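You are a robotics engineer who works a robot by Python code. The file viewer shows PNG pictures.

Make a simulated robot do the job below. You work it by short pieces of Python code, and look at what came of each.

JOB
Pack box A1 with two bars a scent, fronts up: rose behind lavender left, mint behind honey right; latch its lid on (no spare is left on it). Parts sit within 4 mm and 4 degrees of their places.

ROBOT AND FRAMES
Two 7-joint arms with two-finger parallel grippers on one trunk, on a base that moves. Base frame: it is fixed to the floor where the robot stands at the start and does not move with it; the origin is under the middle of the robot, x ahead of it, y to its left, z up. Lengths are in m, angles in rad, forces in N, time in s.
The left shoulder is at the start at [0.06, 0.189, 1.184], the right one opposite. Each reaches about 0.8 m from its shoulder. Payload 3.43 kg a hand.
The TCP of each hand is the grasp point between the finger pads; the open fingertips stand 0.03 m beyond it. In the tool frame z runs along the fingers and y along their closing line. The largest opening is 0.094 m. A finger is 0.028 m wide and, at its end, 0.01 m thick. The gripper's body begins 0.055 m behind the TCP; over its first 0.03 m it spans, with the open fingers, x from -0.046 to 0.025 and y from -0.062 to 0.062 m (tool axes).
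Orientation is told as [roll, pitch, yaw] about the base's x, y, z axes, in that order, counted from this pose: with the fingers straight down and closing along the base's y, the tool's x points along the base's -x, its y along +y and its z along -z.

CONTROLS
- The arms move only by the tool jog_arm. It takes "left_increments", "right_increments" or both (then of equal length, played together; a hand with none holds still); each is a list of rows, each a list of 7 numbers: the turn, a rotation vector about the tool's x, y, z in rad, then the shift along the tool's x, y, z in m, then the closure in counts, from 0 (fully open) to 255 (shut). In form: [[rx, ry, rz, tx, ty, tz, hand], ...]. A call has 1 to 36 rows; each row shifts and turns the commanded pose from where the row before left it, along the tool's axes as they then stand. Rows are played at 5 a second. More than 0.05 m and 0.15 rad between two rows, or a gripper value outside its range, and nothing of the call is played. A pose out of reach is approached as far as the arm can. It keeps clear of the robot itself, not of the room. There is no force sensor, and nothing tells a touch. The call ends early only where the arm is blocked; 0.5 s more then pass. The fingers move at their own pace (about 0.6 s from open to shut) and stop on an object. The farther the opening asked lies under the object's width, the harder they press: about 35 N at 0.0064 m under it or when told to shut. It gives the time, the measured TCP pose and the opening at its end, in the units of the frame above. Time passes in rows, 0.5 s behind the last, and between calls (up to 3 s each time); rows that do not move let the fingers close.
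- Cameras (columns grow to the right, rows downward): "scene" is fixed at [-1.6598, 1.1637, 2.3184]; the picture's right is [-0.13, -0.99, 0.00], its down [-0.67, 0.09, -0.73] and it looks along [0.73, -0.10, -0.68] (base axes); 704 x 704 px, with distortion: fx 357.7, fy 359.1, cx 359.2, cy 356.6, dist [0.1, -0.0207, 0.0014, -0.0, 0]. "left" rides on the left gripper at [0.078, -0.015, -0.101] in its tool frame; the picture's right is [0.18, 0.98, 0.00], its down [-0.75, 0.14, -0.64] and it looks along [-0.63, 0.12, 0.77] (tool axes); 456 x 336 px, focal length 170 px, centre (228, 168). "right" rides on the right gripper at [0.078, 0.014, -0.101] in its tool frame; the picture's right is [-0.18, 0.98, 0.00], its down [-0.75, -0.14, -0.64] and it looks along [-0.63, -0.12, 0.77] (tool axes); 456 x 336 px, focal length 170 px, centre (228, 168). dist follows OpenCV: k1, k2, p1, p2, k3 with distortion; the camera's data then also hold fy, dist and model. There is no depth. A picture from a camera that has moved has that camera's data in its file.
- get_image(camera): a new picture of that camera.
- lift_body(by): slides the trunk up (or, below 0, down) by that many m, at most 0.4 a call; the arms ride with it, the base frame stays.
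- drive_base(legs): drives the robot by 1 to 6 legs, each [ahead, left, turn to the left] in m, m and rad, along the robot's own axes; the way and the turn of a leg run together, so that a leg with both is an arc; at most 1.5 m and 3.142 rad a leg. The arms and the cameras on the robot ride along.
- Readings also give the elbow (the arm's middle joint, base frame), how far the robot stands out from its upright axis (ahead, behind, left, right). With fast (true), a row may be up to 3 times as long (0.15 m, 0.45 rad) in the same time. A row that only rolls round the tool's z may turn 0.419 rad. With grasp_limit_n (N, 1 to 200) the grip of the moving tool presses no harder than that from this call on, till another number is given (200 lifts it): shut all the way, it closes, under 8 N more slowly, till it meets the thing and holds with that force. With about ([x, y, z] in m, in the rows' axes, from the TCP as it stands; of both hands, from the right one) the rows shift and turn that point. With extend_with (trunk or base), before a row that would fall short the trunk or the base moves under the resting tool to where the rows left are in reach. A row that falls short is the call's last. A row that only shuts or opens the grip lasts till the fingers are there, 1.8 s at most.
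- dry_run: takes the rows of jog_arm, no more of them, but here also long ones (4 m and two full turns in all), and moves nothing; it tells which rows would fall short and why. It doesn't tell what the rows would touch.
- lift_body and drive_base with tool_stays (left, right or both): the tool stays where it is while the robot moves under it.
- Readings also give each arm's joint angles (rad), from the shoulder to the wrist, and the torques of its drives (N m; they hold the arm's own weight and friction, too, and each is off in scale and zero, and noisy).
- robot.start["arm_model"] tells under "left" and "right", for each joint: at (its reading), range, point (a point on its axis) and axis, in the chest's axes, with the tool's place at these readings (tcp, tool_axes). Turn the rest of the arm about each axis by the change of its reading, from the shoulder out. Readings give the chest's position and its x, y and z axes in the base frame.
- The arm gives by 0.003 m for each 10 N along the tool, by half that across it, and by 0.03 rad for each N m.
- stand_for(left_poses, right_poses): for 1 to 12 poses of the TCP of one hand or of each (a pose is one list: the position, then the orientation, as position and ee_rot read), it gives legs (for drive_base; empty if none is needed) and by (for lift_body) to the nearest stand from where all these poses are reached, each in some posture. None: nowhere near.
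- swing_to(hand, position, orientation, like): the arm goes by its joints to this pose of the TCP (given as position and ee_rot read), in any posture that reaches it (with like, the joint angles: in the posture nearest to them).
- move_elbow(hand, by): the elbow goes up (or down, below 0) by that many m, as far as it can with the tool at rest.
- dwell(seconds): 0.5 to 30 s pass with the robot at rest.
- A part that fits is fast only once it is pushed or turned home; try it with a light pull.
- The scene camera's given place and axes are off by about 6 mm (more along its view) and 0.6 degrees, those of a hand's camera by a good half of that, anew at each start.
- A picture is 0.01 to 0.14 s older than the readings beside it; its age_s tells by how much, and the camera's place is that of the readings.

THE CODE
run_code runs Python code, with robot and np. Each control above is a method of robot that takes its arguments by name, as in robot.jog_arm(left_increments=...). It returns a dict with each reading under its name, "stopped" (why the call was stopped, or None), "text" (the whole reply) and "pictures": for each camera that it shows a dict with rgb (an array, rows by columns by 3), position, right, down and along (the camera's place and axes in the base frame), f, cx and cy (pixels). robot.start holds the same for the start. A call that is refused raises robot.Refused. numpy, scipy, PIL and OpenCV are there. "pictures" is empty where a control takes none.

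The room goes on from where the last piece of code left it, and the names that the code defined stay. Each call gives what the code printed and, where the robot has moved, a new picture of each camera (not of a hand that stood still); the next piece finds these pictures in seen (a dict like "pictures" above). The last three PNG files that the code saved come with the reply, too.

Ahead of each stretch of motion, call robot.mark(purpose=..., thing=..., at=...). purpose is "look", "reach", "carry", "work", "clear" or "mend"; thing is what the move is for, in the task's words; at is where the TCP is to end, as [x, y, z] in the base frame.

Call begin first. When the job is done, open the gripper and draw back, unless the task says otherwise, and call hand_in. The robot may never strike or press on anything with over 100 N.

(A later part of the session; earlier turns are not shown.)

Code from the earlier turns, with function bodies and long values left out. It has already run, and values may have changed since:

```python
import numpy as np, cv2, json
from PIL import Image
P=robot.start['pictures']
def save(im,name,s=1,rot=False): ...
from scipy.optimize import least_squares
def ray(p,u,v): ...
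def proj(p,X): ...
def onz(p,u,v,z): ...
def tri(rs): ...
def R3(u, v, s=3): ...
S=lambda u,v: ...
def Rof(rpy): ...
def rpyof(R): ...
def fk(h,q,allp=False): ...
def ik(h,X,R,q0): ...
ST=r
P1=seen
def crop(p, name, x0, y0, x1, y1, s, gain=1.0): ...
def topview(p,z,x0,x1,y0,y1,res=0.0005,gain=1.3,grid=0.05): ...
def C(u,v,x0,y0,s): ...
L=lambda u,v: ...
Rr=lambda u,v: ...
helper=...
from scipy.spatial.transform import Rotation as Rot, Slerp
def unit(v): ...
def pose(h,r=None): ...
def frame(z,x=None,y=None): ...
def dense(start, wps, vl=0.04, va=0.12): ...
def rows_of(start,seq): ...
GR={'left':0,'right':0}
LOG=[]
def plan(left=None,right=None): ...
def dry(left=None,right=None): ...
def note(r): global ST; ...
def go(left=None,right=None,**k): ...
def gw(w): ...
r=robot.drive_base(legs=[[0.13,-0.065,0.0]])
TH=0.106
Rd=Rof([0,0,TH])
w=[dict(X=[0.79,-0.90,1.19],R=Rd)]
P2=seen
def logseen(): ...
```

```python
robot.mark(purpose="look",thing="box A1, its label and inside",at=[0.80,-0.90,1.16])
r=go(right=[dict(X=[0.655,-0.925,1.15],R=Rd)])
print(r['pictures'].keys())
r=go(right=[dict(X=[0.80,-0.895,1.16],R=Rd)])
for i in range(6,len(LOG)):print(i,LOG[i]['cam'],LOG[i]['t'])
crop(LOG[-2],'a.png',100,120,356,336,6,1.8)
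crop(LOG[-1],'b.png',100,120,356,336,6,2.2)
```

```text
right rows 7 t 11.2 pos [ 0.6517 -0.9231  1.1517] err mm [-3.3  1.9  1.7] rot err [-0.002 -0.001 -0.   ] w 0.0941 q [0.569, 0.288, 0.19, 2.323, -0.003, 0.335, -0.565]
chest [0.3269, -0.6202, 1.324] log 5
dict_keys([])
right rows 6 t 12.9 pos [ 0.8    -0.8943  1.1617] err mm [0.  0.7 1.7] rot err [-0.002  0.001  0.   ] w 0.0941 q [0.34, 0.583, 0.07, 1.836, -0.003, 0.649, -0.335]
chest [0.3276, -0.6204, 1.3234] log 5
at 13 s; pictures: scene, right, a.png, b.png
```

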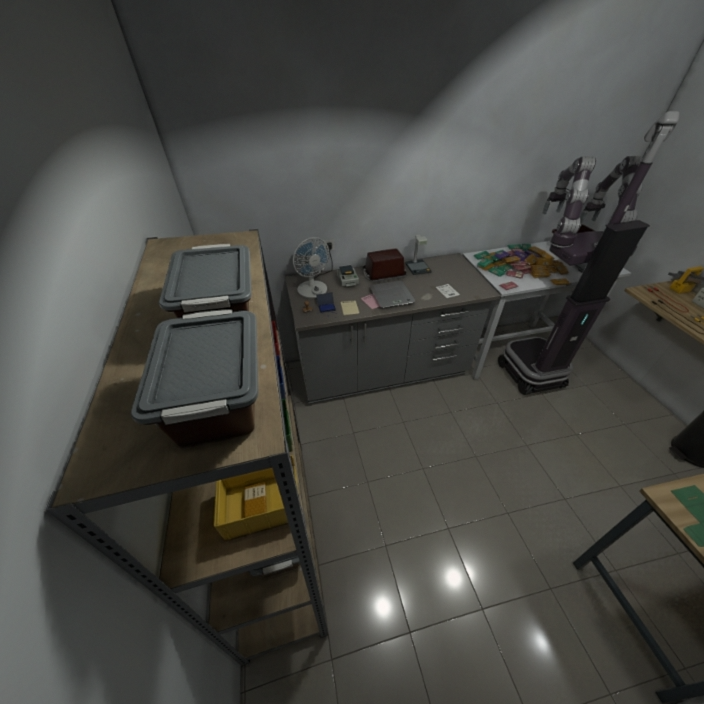

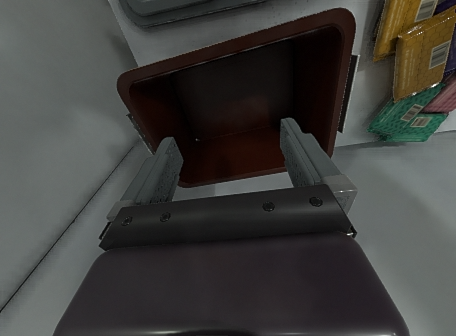

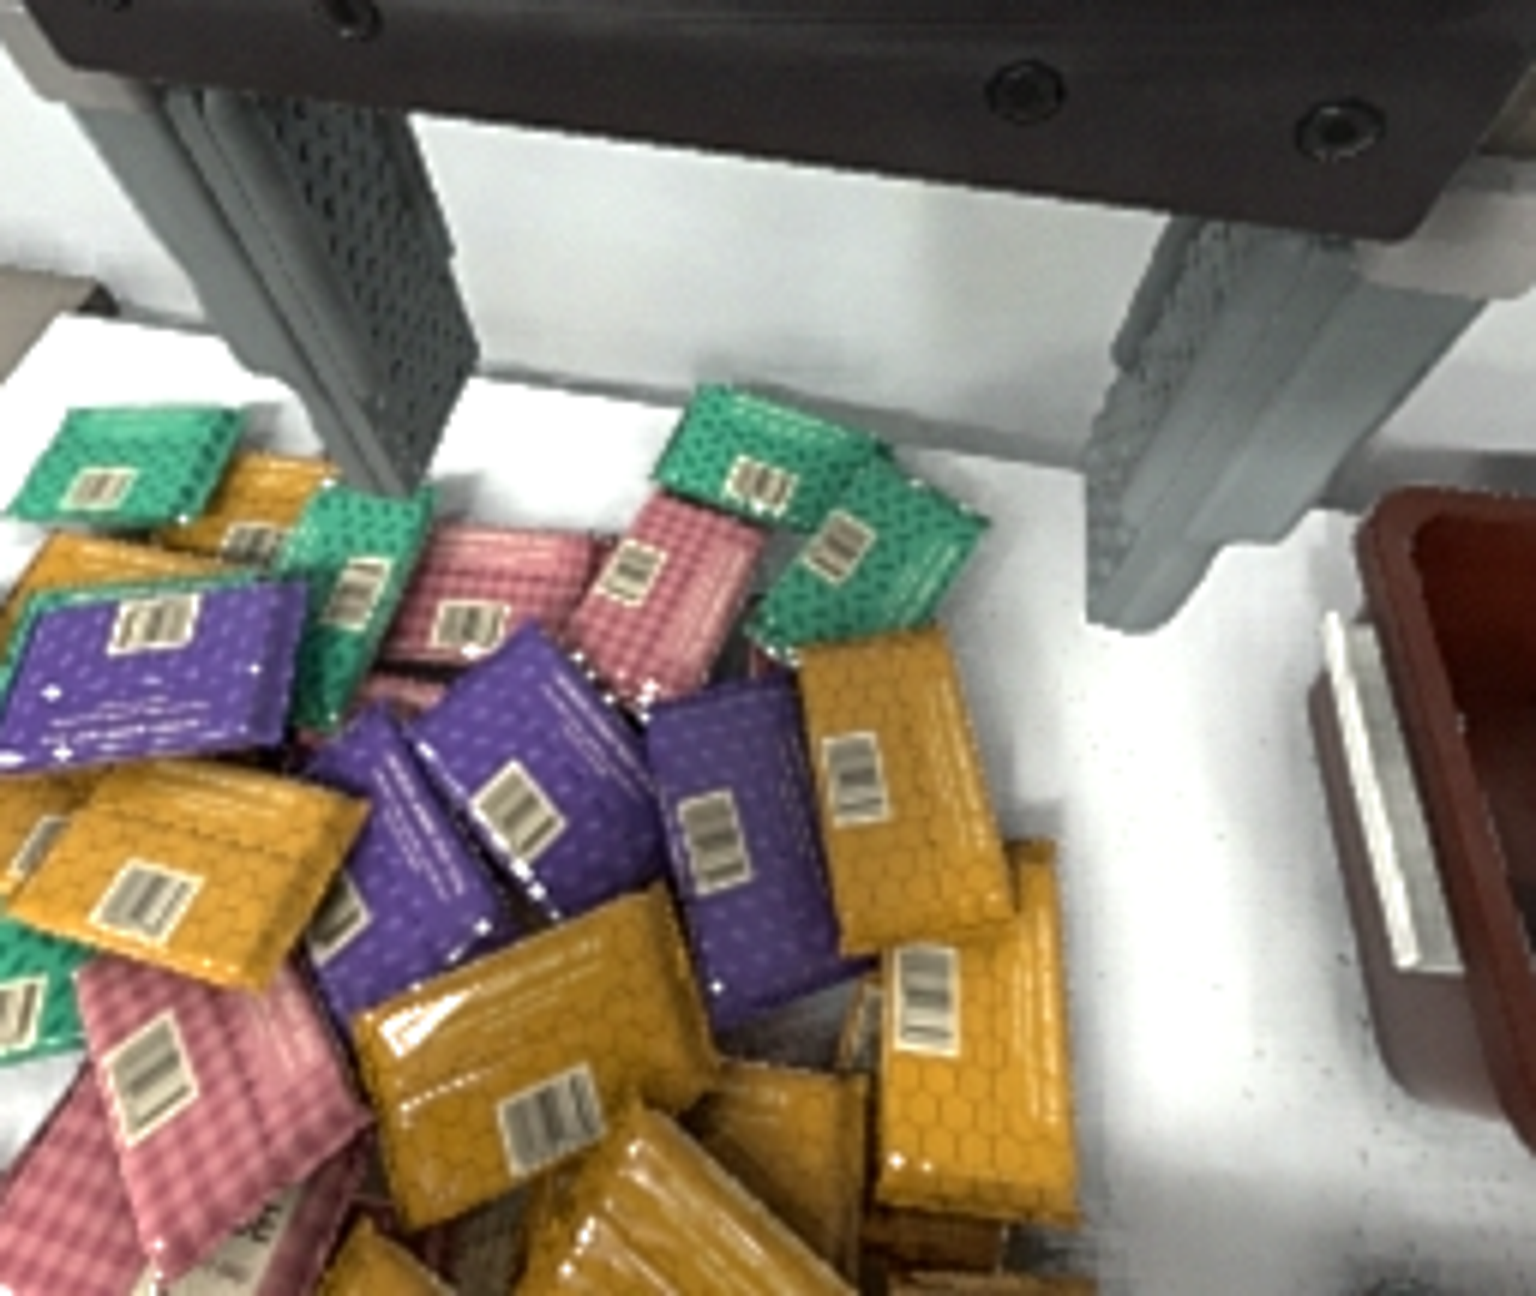

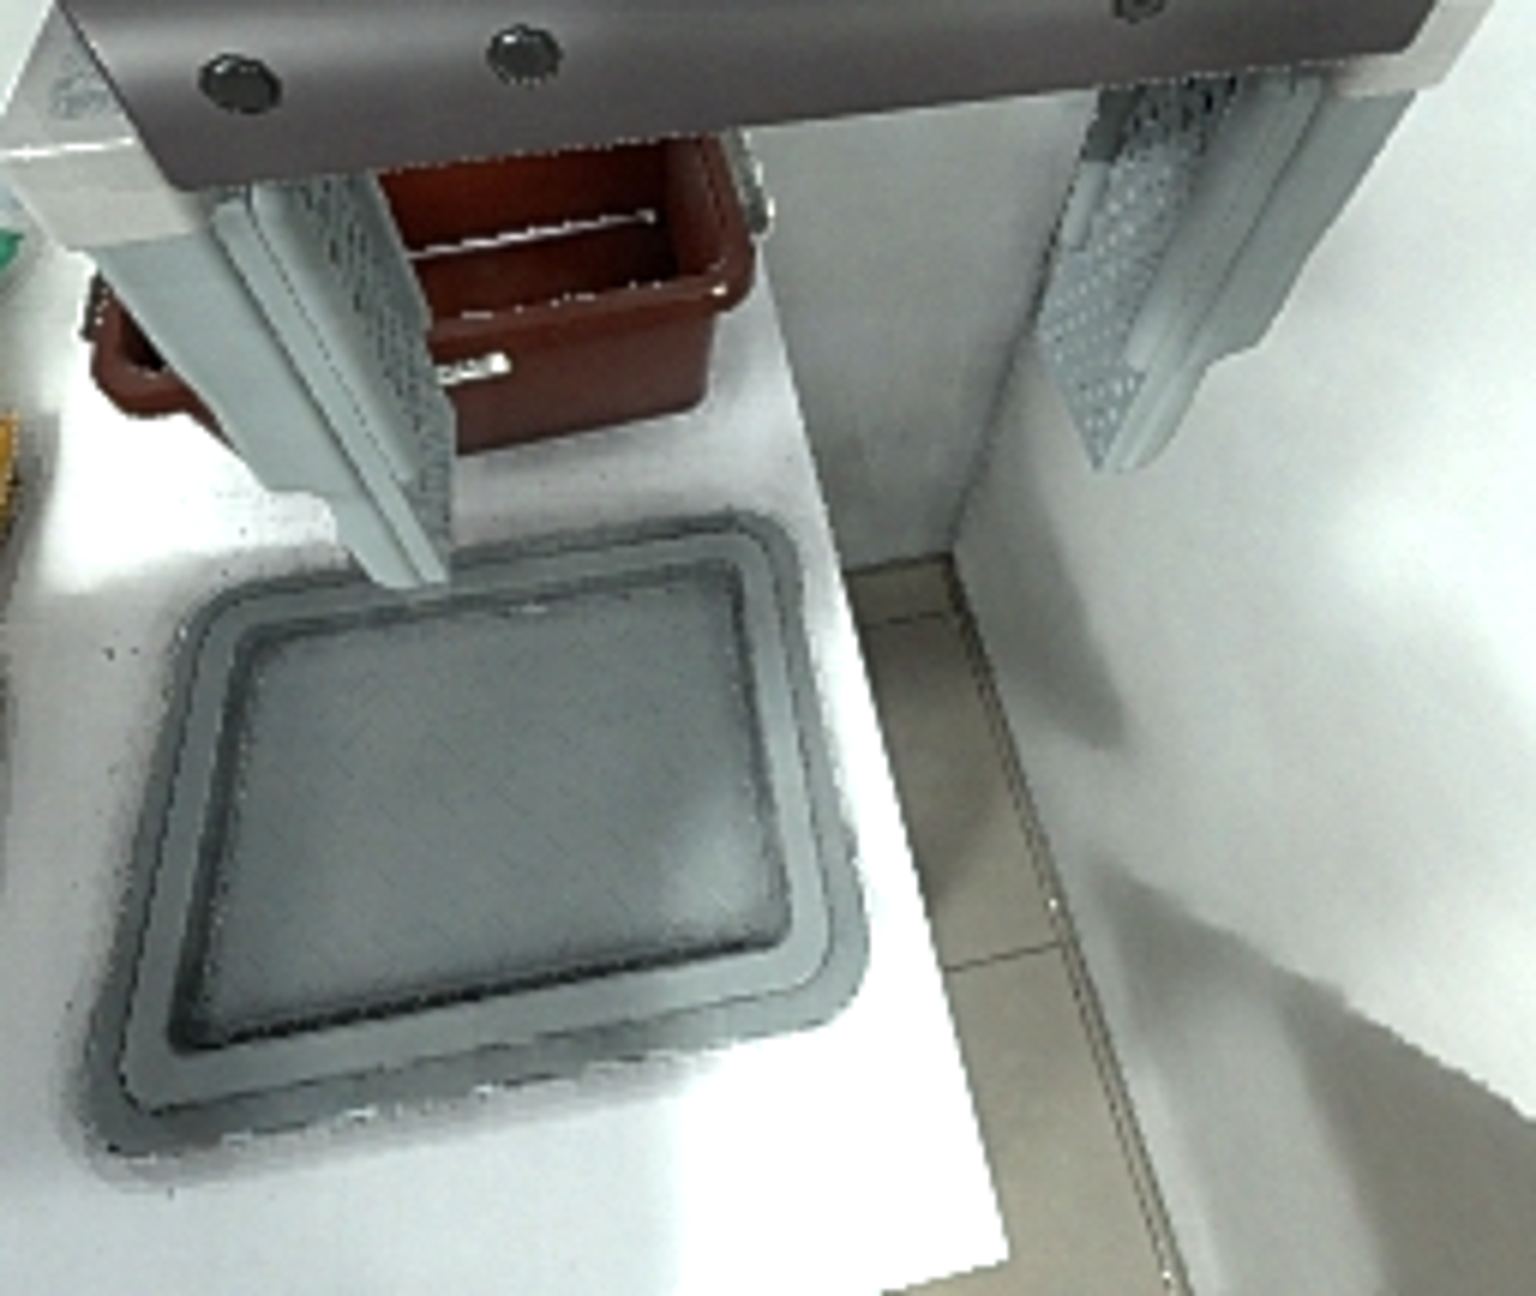

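```python
def snap(c,n=1):
    ims=[];ps=[]
    for i in range(n):
        r=robot.get_image(camera=c);p=r['pictures'][c];ims.append(p['rgb'].astype(float));ps.append(p['position'])
    p=dict(p);p['rgb']=np.round(np.mean(ims,0)).astype(np.uint8);p['f32']=np.mean(ims,0);p['cam']=c
    if c!='scene':
        p['X'],p['R']=pose(c);p['w']=ST[c+'_gripper_width'];p['t']=r.get('time')
    LOG.append(p);print('snap',c,len(LOG)-1,p['position'],np.ptp(ps,axis=0),r.get('time'))
    return p
r=robot.get_image(camera='right');print(r['text'])
p=snap('right',6)
print(p['R'].T@(p['position']-p['X']))
def gam(p,g=0.55,gain=1.0):
    q=dict(p);f=p.get('f32',p['rgb']);q['rgb']=np.clip(255*gain*(f/255.)**g,0,255).astype(np.uint8);return q
crop(gam(p,0.5,1.3),'a.png',85,130,355,336,6)
```

```text
taken
snap right 6 [ 0.7228 -0.8878  1.2607] [0. 0. 0.] None
[ 0.0762  0.0144 -0.099 ]
at 13 s; pictures: a.png
```

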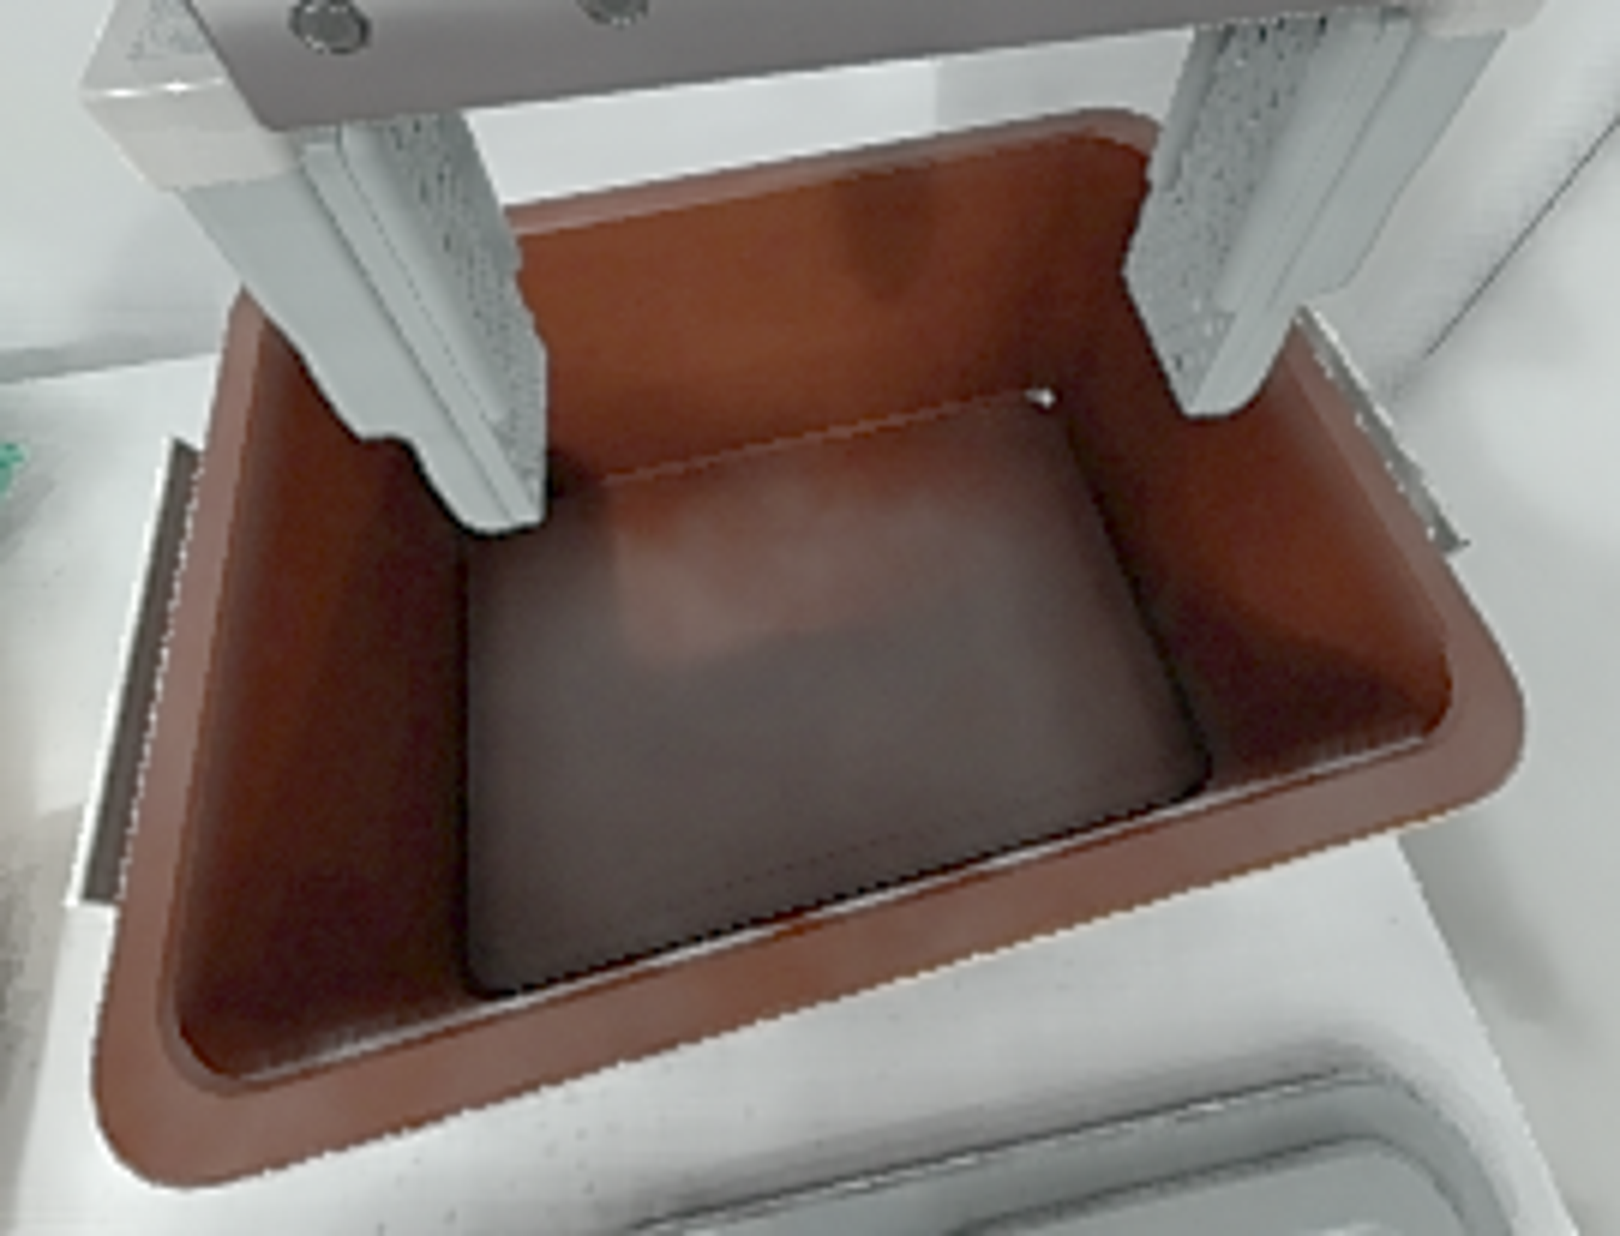

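```python
def toC(p,X,x0,y0,s):
    uv=proj(p,X);return np.stack([(455-uv[:,0]-x0+.5)*s-.5,(335-uv[:,1]-y0+.5)*s-.5],1)
def show(p,name,x0,y0,x1,y1,s,lines=(),pts=(),g=0.6,gain=1.15,grid=False):
    q=gam(p,g,gain);im=q['rgb'][::-1,::-1][y0:y1,x0:x1]
    im=np.array(Image.fromarray(np.ascontiguousarray(im)).resize((im.shape[1]*s,im.shape[0]*s),Image.BICUBIC))
    for ln,col in lines:
        uv=toC(p,np.array(ln),x0,y0,s)
        if np.abs(uv).max()<1e5: cv2.polylines(im,[np.round(uv*8).astype(np.int32)],False,col,1,cv2.LINE_AA,3)
    for X,col in pts:
        uv=toC(p,np.array(X),x0,y0,s)[0];cv2.drawMarker(im,tuple(int(round(a)) for a in uv),col,cv2.MARKER_CROSS,12,1)
    if name: Image.fromarray(im).save(name)
    return im
MOUNT={}
for c,sg in(('left',-1),('right',1)):
    ps=[q for q in LOG if q['cam']==c]
    print(c,np.mean([q['R'].T@(q['position']-q['X']) for q in ps],0),[np.mean([q['R'].T@q[k] for q in ps],0) for k in('right','down','along')])
def toolcam(c,p):
    sg=1 if c=='right' else -1
    al=unit([-0.6315,-0.1177*sg,0.7664]);ri=unit([-0.1833*sg,0.983,0]);dn=np.cross(al,ri)
    q=dict(p);q.update(position=np.array([0.0777,0.0145*sg,-0.1012]),right=ri,down=dn,along=al);return q
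tip=[[ (0.014,s*0.047,0.03),(-0.014,s*0.047,0.03),(-0.014,s*0.047,-0.03),(0.014,s*0.047,-0.03),(0.014,s*0.047,0.03),(0.014,s*0.057,0.03)] for s in(1,-1)]
show(toolcam('right',LOG[6]),'a.png',95,120,350,240,6,[(t,(255,0,0)) for t in tip])
pl=snap('left',4)
show(toolcam('left',pl),'b.png',105,120,360,240,6,[(t,(255,0,0)) for t in tip])
```

```text
left [ 0.0781 -0.0135 -0.1016] [array([ 0.1832,  0.9831, -0.0009]), array([-0.7538,  0.1399, -0.642 ]), array([-0.631 ,  0.1183,  0.7667])]
right [ 0.0764  0.0149 -0.1007] [array([-0.1833,  0.9831, -0.0004]), array([-0.7529, -0.1406, -0.6429]), array([-0.6321, -0.1176,  0.766 ])]
snap left 7 [ 0.6549 -0.5589  1.381 ] [0. 0. 0.] None
at 13 s; pictures: a.png, b.png
```

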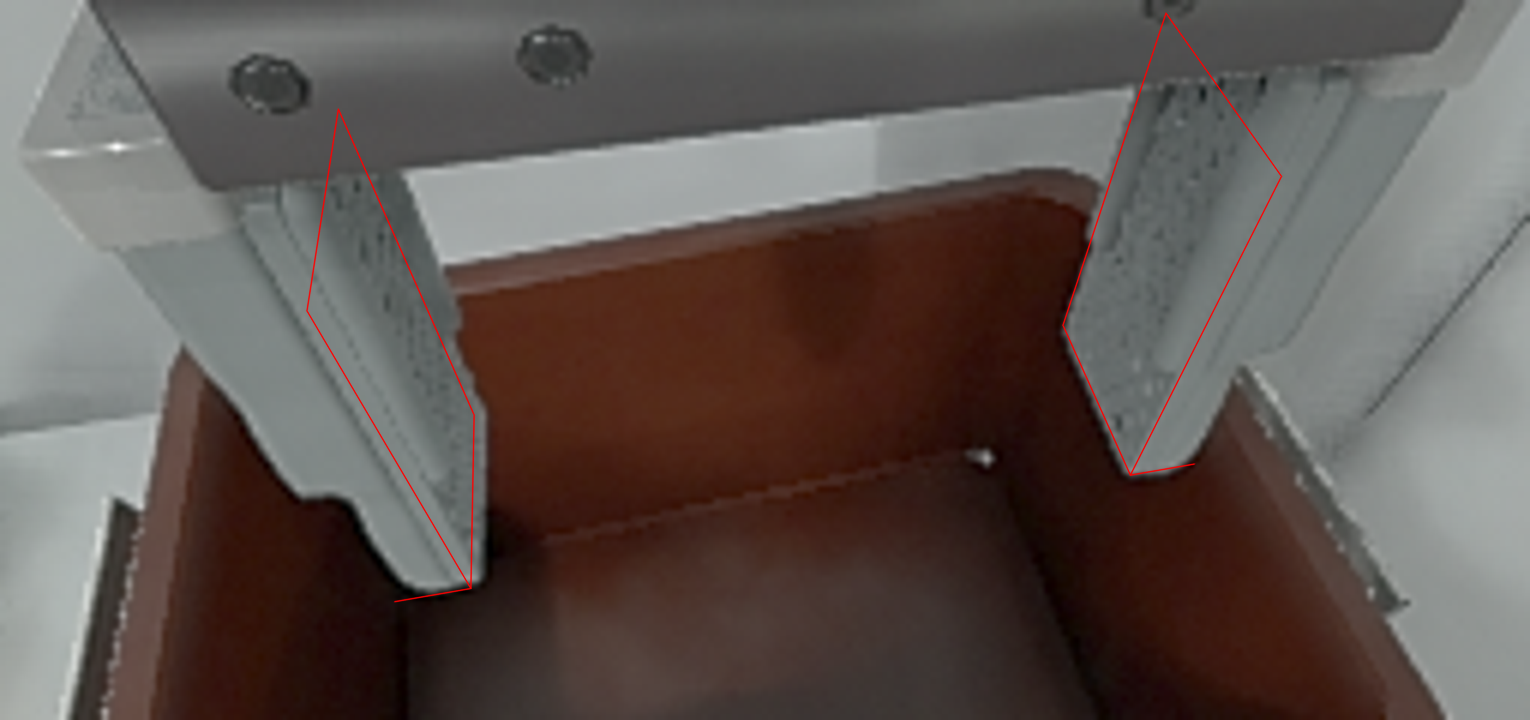

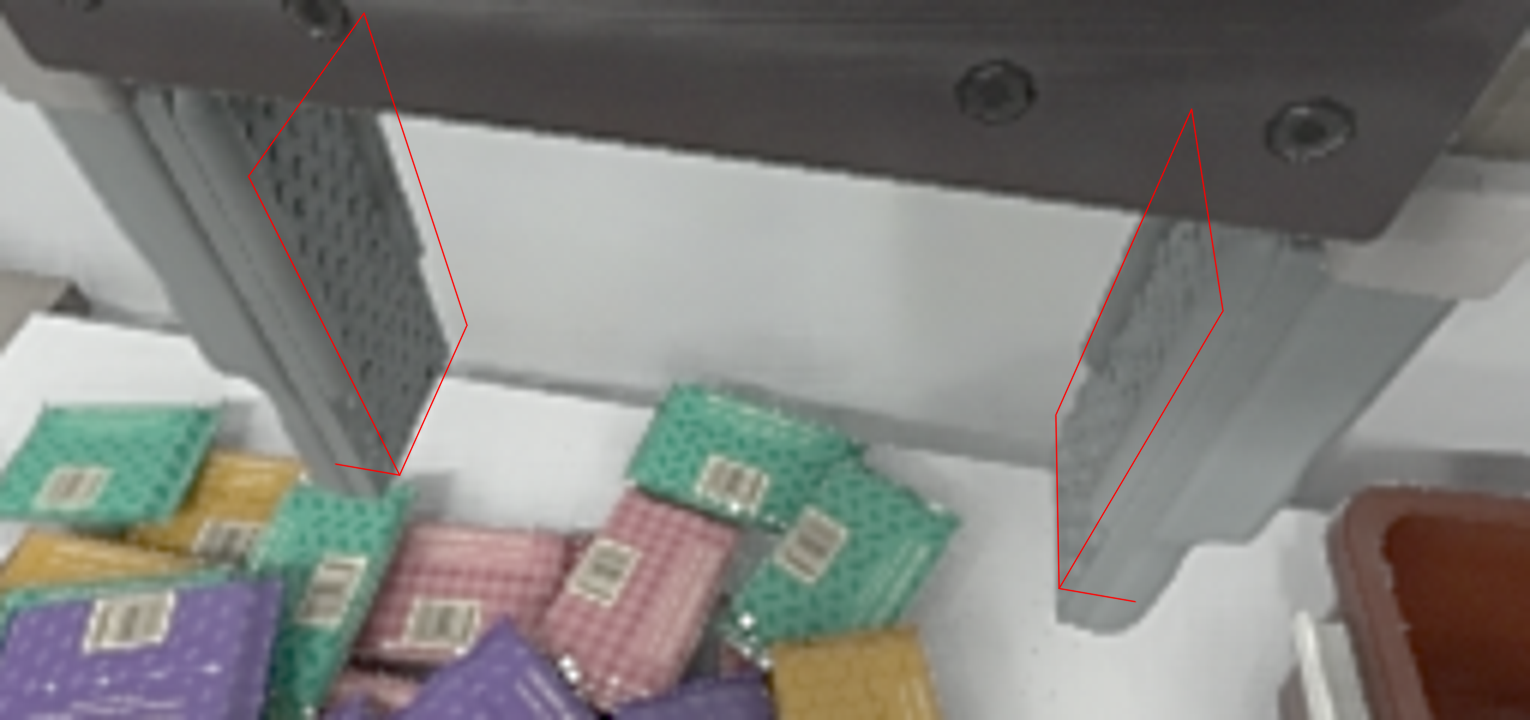

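```python
def bc_refine(p,u,v,rad=9,dbg=None):
    s=6;x0,y0=int(round(u))-rad,int(round(v))-rad
    f=np.pad(p.get('f32',p['rgb']).astype(np.float32),((30,30),(30,30),(0,0)),mode='edge')[y0+30:y0+30+2*rad+1,x0+30:x0+30+2*rad+1]
    f=cv2.resize(f,None,fx=s,fy=s,interpolation=cv2.INTER_CUBIC)
    ch=f/(f.sum(2,keepdims=True)+1e-3)
    cu,cv=int((u-x0+.5)*s),int((v-y0+.5)*s)
    c0=np.median(ch[cv-s:cv+s,cu-s:cu+s].reshape(-1,3),0)
    d=np.linalg.norm(ch-c0,axis=2)
    th=0.42*np.percentile(d,70)
    m=(d<th).astype(np.uint8);m=cv2.morphologyEx(m,cv2.MORPH_OPEN,np.ones((9,9),np.uint8))
    n,lab=cv2.connectedComponents(m);k=lab[cv,cu]
    if k==0: return u,v
    yy,xx=np.nonzero(lab==k);ru,rv=x0+(xx.mean()+.5)/s-.5,y0+(yy.mean()+.5)/s-.5
    if dbg is not None:
        im=np.clip(f*1.4,0,255).astype(np.uint8);cs,_=cv2.findContours((lab==k).astype(np.uint8),0,1);cv2.drawContours(im,cs,-1,(255,0,0),1);cv2.drawMarker(im,(int(xx.mean()),int(yy.mean())),(0,255,0),0,8);dbg.append(im)
    return ru,rv
B4=dict(M6=(486,157),M1=(268,286),L3=(529,270),M3=(698,244),Rb1=(792,271),Rb2=(925,226),M4=(1033,156),M5=(1100,206),H5=(1113,399),L2=(995,452),L1=(830,428),H2=(523,501),M7=(395,597),M2=(133,613),R3=(524,648),H6=(859,683),H7=(1171,581))
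B2=dict(M1=(521,250),M3=(884,215),Rb1=(958,247),Rb2=(1073,210),M4=(1157,158),M5=(1223,192),H5=(1254,326),L2=(1158,366),L1=(1018,353),H2=(777,394),M7=(663,482),M2=(446,493),R3=(790,503),H6=(1067,532),H7=(1315,461),H8=(990,780),H9=(1150,860),R2=(198,905))
B3=dict(H8=(218,517),H6=(322,348),H9=(375,528),L1=(306,247),L2=(430,220),R3=(50,398),H1=(232,812),H4=(395,418),H3=(477,522),H10=(102,652),H7=(565,252))
B0=dict(R2=(1090,858),M7=(1130,569),H2=(1218,496),R3=(1273,558),L1=(1312,464))
B1=dict(H1=(782,458))
OBS=[]
for vi,B,cf in((4,B4,(20,170,5)),(2,B2,(20,140,5)),(3,B3,(0,120,5)),(0,B0,(0,0,3)),(1,B1,(0,0,3))):
    for k,q in B.items(): OBS.append([vi,k,*C(*q,*cf)])
crop(LOG[5],'a.png',0,140,120,336,7,1.5)
show(LOG[6],'b.png',0,170,110,336,7)
dbg=[]
for o in OBS:
    u,v=bc_refine(LOG[o[0]],o[2],o[3],11 if o[0]!=0 else 16,dbg);print(o[0],o[1],round(u-o[2],2),round(v-o[3],2),end=' | ')
dbg=[cv2.resize(d,(138,138)) for d in dbg];dbg+= [dbg[0]*0]*(-len(dbg)%10)
Image.fromarray(np.vstack([np.hstack(dbg[i:i+10]) for i in range(0,len(dbg),10)])).save('c.png')
```

```text
4 M6 0.78 0.07 | 4 M1 1.1 4.62 | 4 L3 0.33 1.14 | 4 M3 0.1 0.08 | 4 Rb1 0.34 -0.1 | 4 Rb2 0.04 -0.02 | 4 M4 0.01 0.19 | 4 M5 2.14 0.04 | 4 H5 0.26 0.13 | 4 L2 0.01 0.14 | 4 L1 -0.1 -0.53 | 4 H2 0.42 -0.01 | 4 M7 0.26 -0.78 | 4 M2 3.91 1.14 | 4 R3 -0.11 -0.03 | 4 H6 0.24 -0.08 | 4 H7 0.07 -0.39 | 2 M1 0.99 5.17 | 2 M3 -0.86 -0.88 | 2 Rb1 0.34 0.2 | 2 Rb2 0.28 0.25 | 2 M4 0.44 -3.51 | 2 M5 0.5 0.06 | 2 H5 0.06 -0.05 | 2 L2 -0.37 0.25 | 2 L1 -0.04 0.43 | 2 H2 0.41 -0.61 | 2 M7 -1.09 -4.54 | 2 M2 4.41 0.83 | 2 R3 -0.16 0.09 | 2 H6 0.07 0.67 | 2 H7 -1.56 3.08 | 2 H8 0.36 -0.12 | 2 H9 1.45 -2.57 | 2 R2 0.17 -0.07 | 3 H8 -0.18 0.15 | 3 H6 -0.17 -0.04 | 3 H9 1.44 -4.66 | 3 L1 -0.61 0.01 | 3 L2 -0.62 -0.18 | 3 R3 0.67 -0.62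 | 3 H1 -0.13 3.57 | 3 H4 0.23 0.03 | 3 H3 0.03 -0.16 | 3 H10 0.65 -3.86 | 3 H7 -2.71 2.98 | 0 R2 -1.08 0.36 | 0 M7 -0.26 0.41 | 0 H2 0.06 0.58 | 0 R3 -0.36 -0.36 | 0 L1 -0.08 -0.54 | 1 H1 0.8 5.42 |
at 13 s; pictures: a.png, b.png, c.png
```

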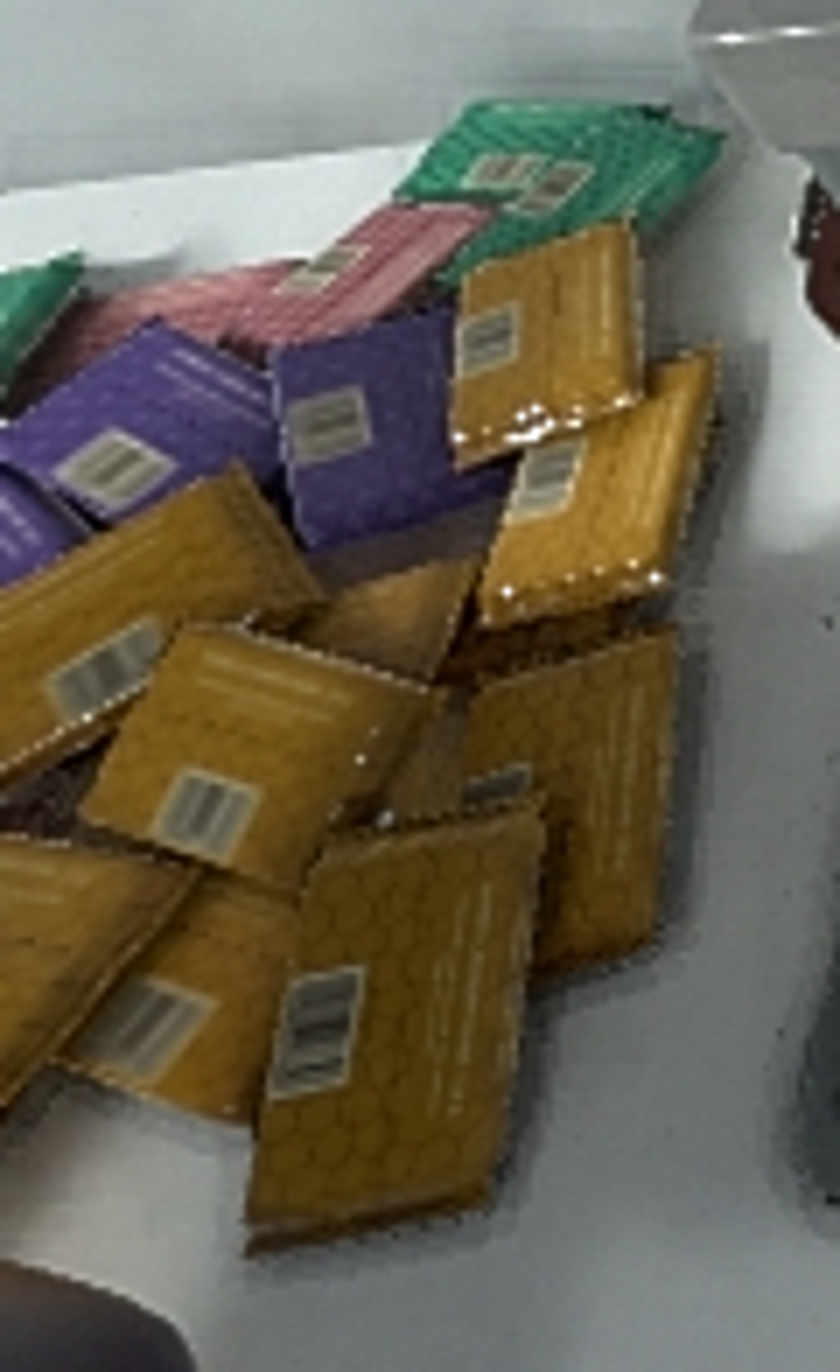

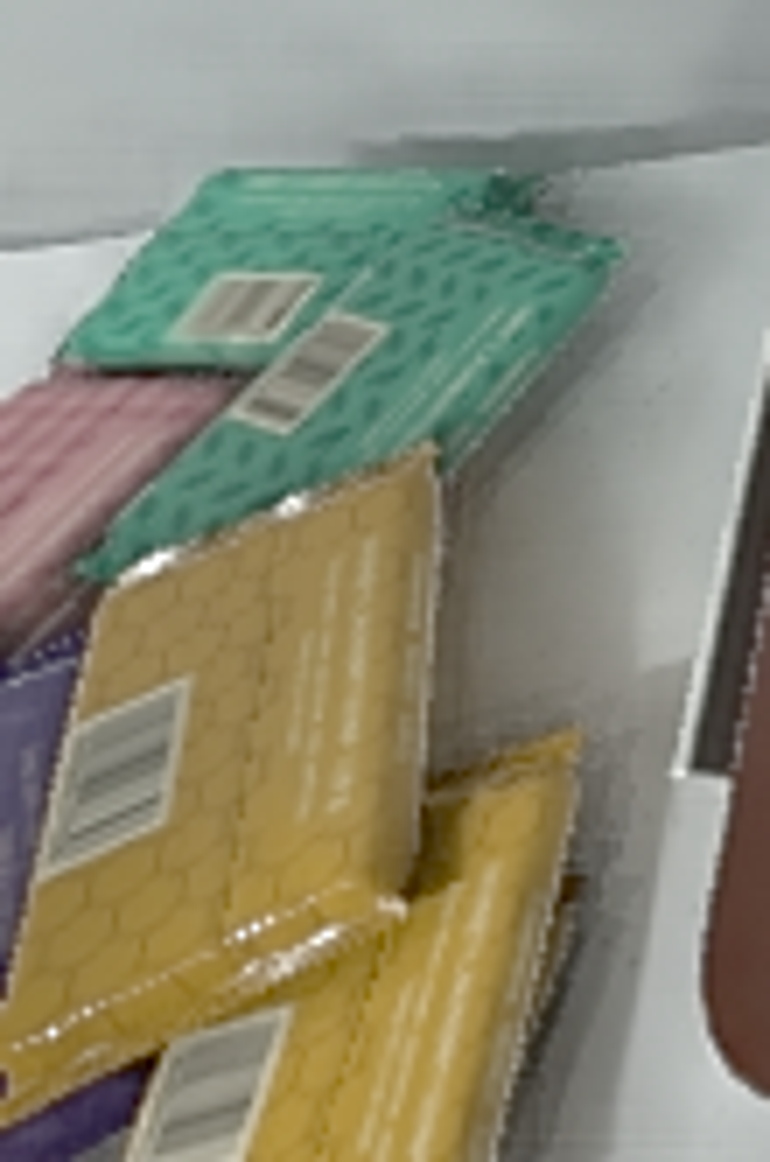

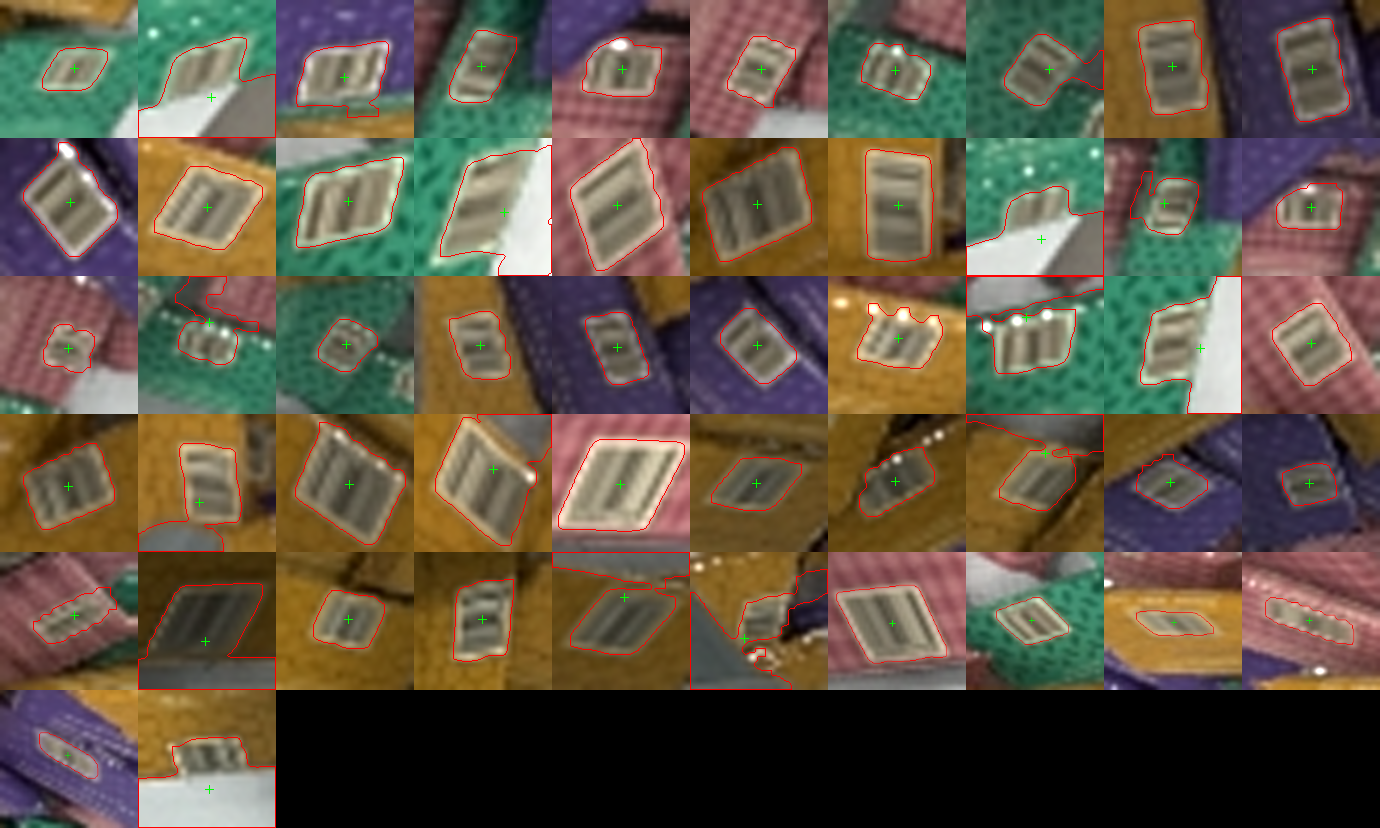

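```python
def addobs(vi,B,cf):
    for k,q in B.items(): OBS.append([vi,k,*C(*q,*cf)])
addobs(5,dict(M4=(503,171),M5=(555,186),Rb2=(322,267),H5=(487,342),L2=(330,425),L1=(115,472),H4=(206,818),H9=(148,1028),H3=(317,1032),cM5=(728,135),cH5=(636,217),cH7=(718,343)),(0,140,7))
addobs(6,dict(M4=(243,306),M5=(310,371),H5=(120,773),cM5=(630,247),cH5=(435,442),cH7=(583,728)),(0,170,7))
addobs(4,dict(cM5=(1225,185),cH5=(1188,272),cH7=(1280,450),cM2=(45,797)),(20,170,5))
addobs(2,dict(cM2=(400,623),cR1=(597,847)),(20,140,5))
addobs(0,dict(cM2=(1030,668),cR1=(1308,787)),(0,0,3))
addobs(1,dict(tab=(1245,394)),(0,0,3));addobs(3,dict(tab=(1375,682)),(0,120,5));addobs(5,dict(tab=(1248,1397)),(90,130,7))
addobs(6,dict(latN=(68,904),latF=(172,438)),(85,130,6));addobs(4,dict(latN=(303,812),latF=(203,335)),(296,180,8));addobs(2,dict(latN=(424,560),latF=(340,290)),(290,140,7))
TOBS={'right':[('s0',C(420,402,0,0,3)),('s1',C(562,387,0,0,3)),('s2',C(871,355,0,0,3)),('s3',C(988,344,0,0,3))]+[(k,C(*q,95,120,6)) for k,q in(('f0',(487,585)),('f1',(487,410)),('f2',(1130,475)),('f3',(1065,330)))],
 'left':[('s0',C(347,349,0,0,3)),('s1',C(472,363,0,0,3)),('s2',C(813,405,0,0,3)),('s3',C(970,425,0,0,3))]+[(k,C(*q,105,120,6)) for k,q in(('f0',(380,493)),('f1',(449,360)),('f2',(1058,621)))]}
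CAL={'left':np.zeros(6),'right':np.zeros(6)}
def fix(p,d=None,e=None):
    c=p['cam']
    if c=='scene':return p
    if d is None:d=CAL[c]
    if e is not None:d=d+e
    M=np.stack([p['right'],p['down'],p['along']],1);M2=M@Rot.from_rotvec(d[3:]).as_matrix()
    q=dict(p);q.update(position=p['position']+M@d[:3],right=M2[:,0],down=M2[:,1],along=M2[:,2]);return q
def BA(verbose=True):
    names=[k for k in sorted({o[1] for o in OBS}) if sum(o[1]==k for o in OBS)>1]
    obs=[o for o in OBS if o[1] in names];views=sorted({o[0] for o in obs})
    X0=np.array([tri([ray(fix(LOG[o[0]]),o[2],o[3]) for o in obs if o[1]==k])[0] for k in names])
    by={v:[o for o in obs if o[0]==v] for v in views}
    def f(x):
        cal={'left':x[:6],'right':x[6:12]};g=x[12:19];E=x[19:19+6*len(views)].reshape(-1,6);X=x[19+6*len(views):].reshape(-1,3)
        res=[]
        for v,e in zip(views,E):
            p=fix(LOG[v],cal[LOG[v]['cam']],e)
            res.append(((proj(p,X[[names.index(o[1]) for o in by[v]]])-np.array([o[2:] for o in by[v]]))/0.4).ravel())
        T=dict(s0=(g[0],g[1],g[3]),s1=(g[0],g[2],g[3]),s2=(g[0],-g[2],g[3]),s3=(g[0],-g[1],g[3]),f0=(g[4],g[5],g[6]),f1=(-g[4],g[5],g[6]),f2=(g[4],-g[5],g[6]),f3=(-g[4],-g[5],g[6]))
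        for c in cal:
            p=fix(toolcam(c,dict(cam=c,f=169.6,cx=228.,cy=168.)),cal[c])
            res.append(((proj(p,np.array([T[k] for k,_ in TOBS[c]]))-np.array([q for _,q in TOBS[c]]))/0.5).ravel())
            res.append(cal[c]/([0.0025]*3+[0.006]*3))
        res.append((g[4:]-[0.014,0.047,0.03])/[0.0005,0.0005,0.001]);res.append((g[:4]-[0.02,0.04,0.02,-0.045])/0.05)
        res.append((E/([0.0007]*3+[0.001]*3)).ravel())
        return np.concatenate(res)
    x0=np.r_[CAL['left'],CAL['right'],0.02,0.04,0.02,-0.045,0.014,0.047,0.03,np.zeros(6*len(views)),X0.ravel()]
    s=least_squares(f,x0,loss='soft_l1',f_scale=2,x_scale=0.001)
    cov=np.linalg.inv(s.jac.T@s.jac);sd=np.sqrt(np.diag(cov))
    CAL['left'],CAL['right']=s.x[:6],s.x[6:12]
    PT=dict(zip(names,s.x[19+6*len(views):].reshape(-1,3)))
    print('rms',np.sqrt(np.mean(s.fun**2)),'\nleft',CAL['left']*1000,sd[:6]*1000,'\nright',CAL['right']*1000,sd[6:12]*1000,'\ng',s.x[12:19])
    i=0
    for v in views:
        for o in by[v]:
            if np.abs(s.fun[i:i+2]).max()>2.5:print('out',o[:2],s.fun[i:i+2]*0.4)
            i+=2
    print('tool res',s.fun[i:i+42].round(1))
    return PT
PT=BA()
for k,v in PT.items():print(k,v)
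```

```text
rms 0.7351845170678563 
left [-1.4228  2.8104  3.4395 -6.7861 -1.0146 -5.297 ] [0.3435 0.7385 1.3787 3.0618 2.0655 1.5558] 
right [ 1.1155 -0.1674 -2.8881 -1.9752  0.0443 -8.5248] [0.3163 0.7395 1.4261 2.7929 1.5487 1.5822] 
g [ 0.0233  0.0393  0.0216 -0.062   0.0136  0.047   0.0302]
out [2, 'latN'] [-0.4247  1.2317]
out [2, 'latF'] [0.3373 1.5851]
out [6, 'latN'] [-0.2477 -1.2091]
tool res [-0.2  0.2 -0.4 -0.6  0.1  0.  -0.2  0.6  0.1 -3.1 -0.1  2.9  1.4 -1.  -0.6  1.1  1.4 -1.1 -0.2 -0.9 -0.  -0.2 -0.1 -0.4 -0.9 -0.2  0.1  0.5  1.4  2.4  0.4
 -1.1  0.6  0.7 -0.1 -0.   0.4 -0.1 -1.2 -0.3  0.  -1.4]
H1 [ 0.4032 -0.5614  0.9135]
H2 [ 0.6613 -0.3264  0.9521]
H3 [ 0.5292 -0.6259  0.928 ]
H4 [ 0.5933 -0.5571  0.9343]
H5 [ 0.7792 -0.5625  0.9434]
H6 [ 0.6467 -0.4894  0.9341]
H7 [ 0.7192 -0.6052  0.9279]
H8 [ 0.5421 -0.4847  0.9286]
H9 [ 0.5368 -0.557   0.9118]
L1 [ 0.7289 -0.4375  0.9375]
L2 [ 0.7419 -0.5157  0.9415]
M1 [ 0.7042 -0.1251  0.938 ]
M2 [ 0.5741 -0.1669  0.9123]
M3 [ 0.7894 -0.331   0.9433]
M4 [ 0.9095 -0.4827  0.9129]
M5 [ 0.8805 -0.5317  0.9285]
M7 [ 0.6125 -0.2739  0.9111]
R2 [ 0.4094 -0.1855  0.9099]
R3 [ 0.6177 -0.3535  0.938 ]
Rb1 [ 0.8003 -0.3735  0.9104]
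Rb2 [ 0.8427 -0.4389  0.9222]
cH5 [ 0.8533 -0.5861  0.9361]
cH7 [ 0.7855 -0.6455  0.9217]
cM2 [ 0.5169 -0.1834  0.9045]
cM5 [ 0.9188 -0.5983  0.9205]
cR1 [ 0.4723 -0.3282  0.9025]
latF [ 0.8647 -0.7152  1.0159]
latN [ 0.7577 -0.7314  1.0143]
tab [ 0.4259 -1.1039  0.8931]
at 13 s; pictures: none, as the robot has not moved
```

```python
ZT=0.894
def rrect(c,yaw,a,b,r,z,n=8):
    # a: half size along depth (u), b: half size along left (w)
    pts=[]
    for sx,sy,t0 in((1,1,0),(-1,1,90),(-1,-1,180),(1,-1,270)):
        for t in np.radians(np.linspace(t0,t0+90,n)): pts.append((sx*(a-r)+r*np.cos(t),sy*(b-r)+r*np.sin(t)))
    pts.append(pts[0]);pts=np.array(pts);cs,sn=np.cos(yaw),np.sin(yaw)
    return np.stack([c[0]+cs*pts[:,0]-sn*pts[:,1],c[1]+sn*pts[:,0]+cs*pts[:,1],np.full(len(pts),z)],1)
def sdrr(X,c,yaw,a,b,r):
    d=X[:2]-c;cs,sn=np.cos(yaw),np.sin(yaw);q=np.abs([cs*d[0]+sn*d[1],-sn*d[0]+cs*d[1]])-[a-r,b-r]
    return np.linalg.norm(np.maximum(q,0))+min(max(q),0)-r
c6=(85,130,6);c4=(296,180,8);c5=(90,130,7);c2=(290,140,7)
E=dict(out=[(6,c6,[(300,1160),(700,1040),(1100,917),(1450,812),(98,1040),(235,310),(1510,670),(1440,560),(520,205),(800,158),(1080,112),(125,1160),(1510,770),(1130,112)]),(4,c4,[(400,172),(800,213),(1270,268),(640,1140),(950,1185),(1270,1235)]),(2,c2,[(520,172),(800,196),(1080,222)])],
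 inn=[(6,c6,[(260,1092),(800,925),(1410,745),(165,990),(262,330),(520,238),(1050,138),(185,1065)]),(4,c4,[(325,280),(420,620),(510,930),(640,1065),(1270,1165)]),(5,c5,[(640,297),(760,278)]),(2,c2,[(440,265),(513,430),(583,585),(735,680),(1085,722)])],
 flo=[(6,c6,[(600,482),(1010,392),(465,560),(465,940),(1075,430),(1200,730)]),(5,c5,[(560,227),(800,185)])],
 bot=[(3,(0,120,5),[(880,233),(1120,190)]),(5,c5,[(620,458),(860,410)]),(2,c2,[(310,460),(380,680),(470,755),(800,795)]),(4,c4,[(185,500),(265,900)])])
def fb(x):
    c=x[:2];yaw=x[2];res=[]
    for k,(a,b,r,z) in dict(out=(x[4],x[5],x[6],x[3]-0.001),inn=(x[7],x[8],x[9],x[3]),flo=(x[10],x[11],0.012,ZT+0.004),bot=(x[12],x[13],0.015,ZT+0.002)).items():
        for v,cf,pts in E[k]:
            p=fix(LOG[v])
            for q in pts: res.append(sdrr(onz(p,*C(*q,*cf),z),c,yaw,a,b,r))
    return np.array(res)*1000
s=least_squares(fb,[0.83,-0.88,0.106,1.02,0.1,0.14,0.025,0.085,0.125,0.015,0.075,0.115,0.08,0.12],loss='soft_l1',x_scale=0.001)
print(s.x,'\n',s.fun.round(1));bx=s.x
def boxlines(x=None):
    x=bx if x is None else x
    return [(rrect(x[:2],x[2],x[4],x[5],x[6],x[3]-.001),(0,255,0)),(rrect(x[:2],x[2],x[7],x[8],x[9],x[3]),(255,255,0)),(rrect(x[:2],x[2],x[10],x[11],0.012,ZT+.004),(0,255,255))]
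show(fix(LOG[6]),'a.png',85,130,355,336,5,boxlines(),g=0.5,gain=1.3)
show(fix(LOG[7]),'b.png',296,180,456,336,7,boxlines(),g=0.5,gain=1.3)
show(fix(LOG[5]),'c.png',100,130,250,220,8,boxlines(),g=0.5,gain=1.3)
```

```text
[ 0.8385 -0.8829  0.1687  1.0307  0.1046  0.1427  0.024   0.0933  0.1328  0.0188  0.0782  0.1181  0.075   0.118 ] 
 [-0.1  0.3  0.2  0.6  1.4  0.3 -0.5 -1.   0.1 -0.2 -1.1  0.3 -0.7 -0.4  1.5  2.4  2.5  0.1 -0.8 -1.1 -0.5  0.1 -0.5  0.6 -0.7 -0.9  0.5  1.4 -2.7  0.3 -0.1
 -1.2  0.6  1.1  0.1 -0.1  0.3  1.6 -0.5 -0.7 -1.2  0.2  0.2 -0.4  0.3 -0.9 -1.   1.8  0.6 -0.4  0.5 -1.  -1.2 -0.   0.  -0.4 -1.1  1.5  0.8  0.3  1.3]
at 13 s; pictures: a.png, b.png, c.png
```

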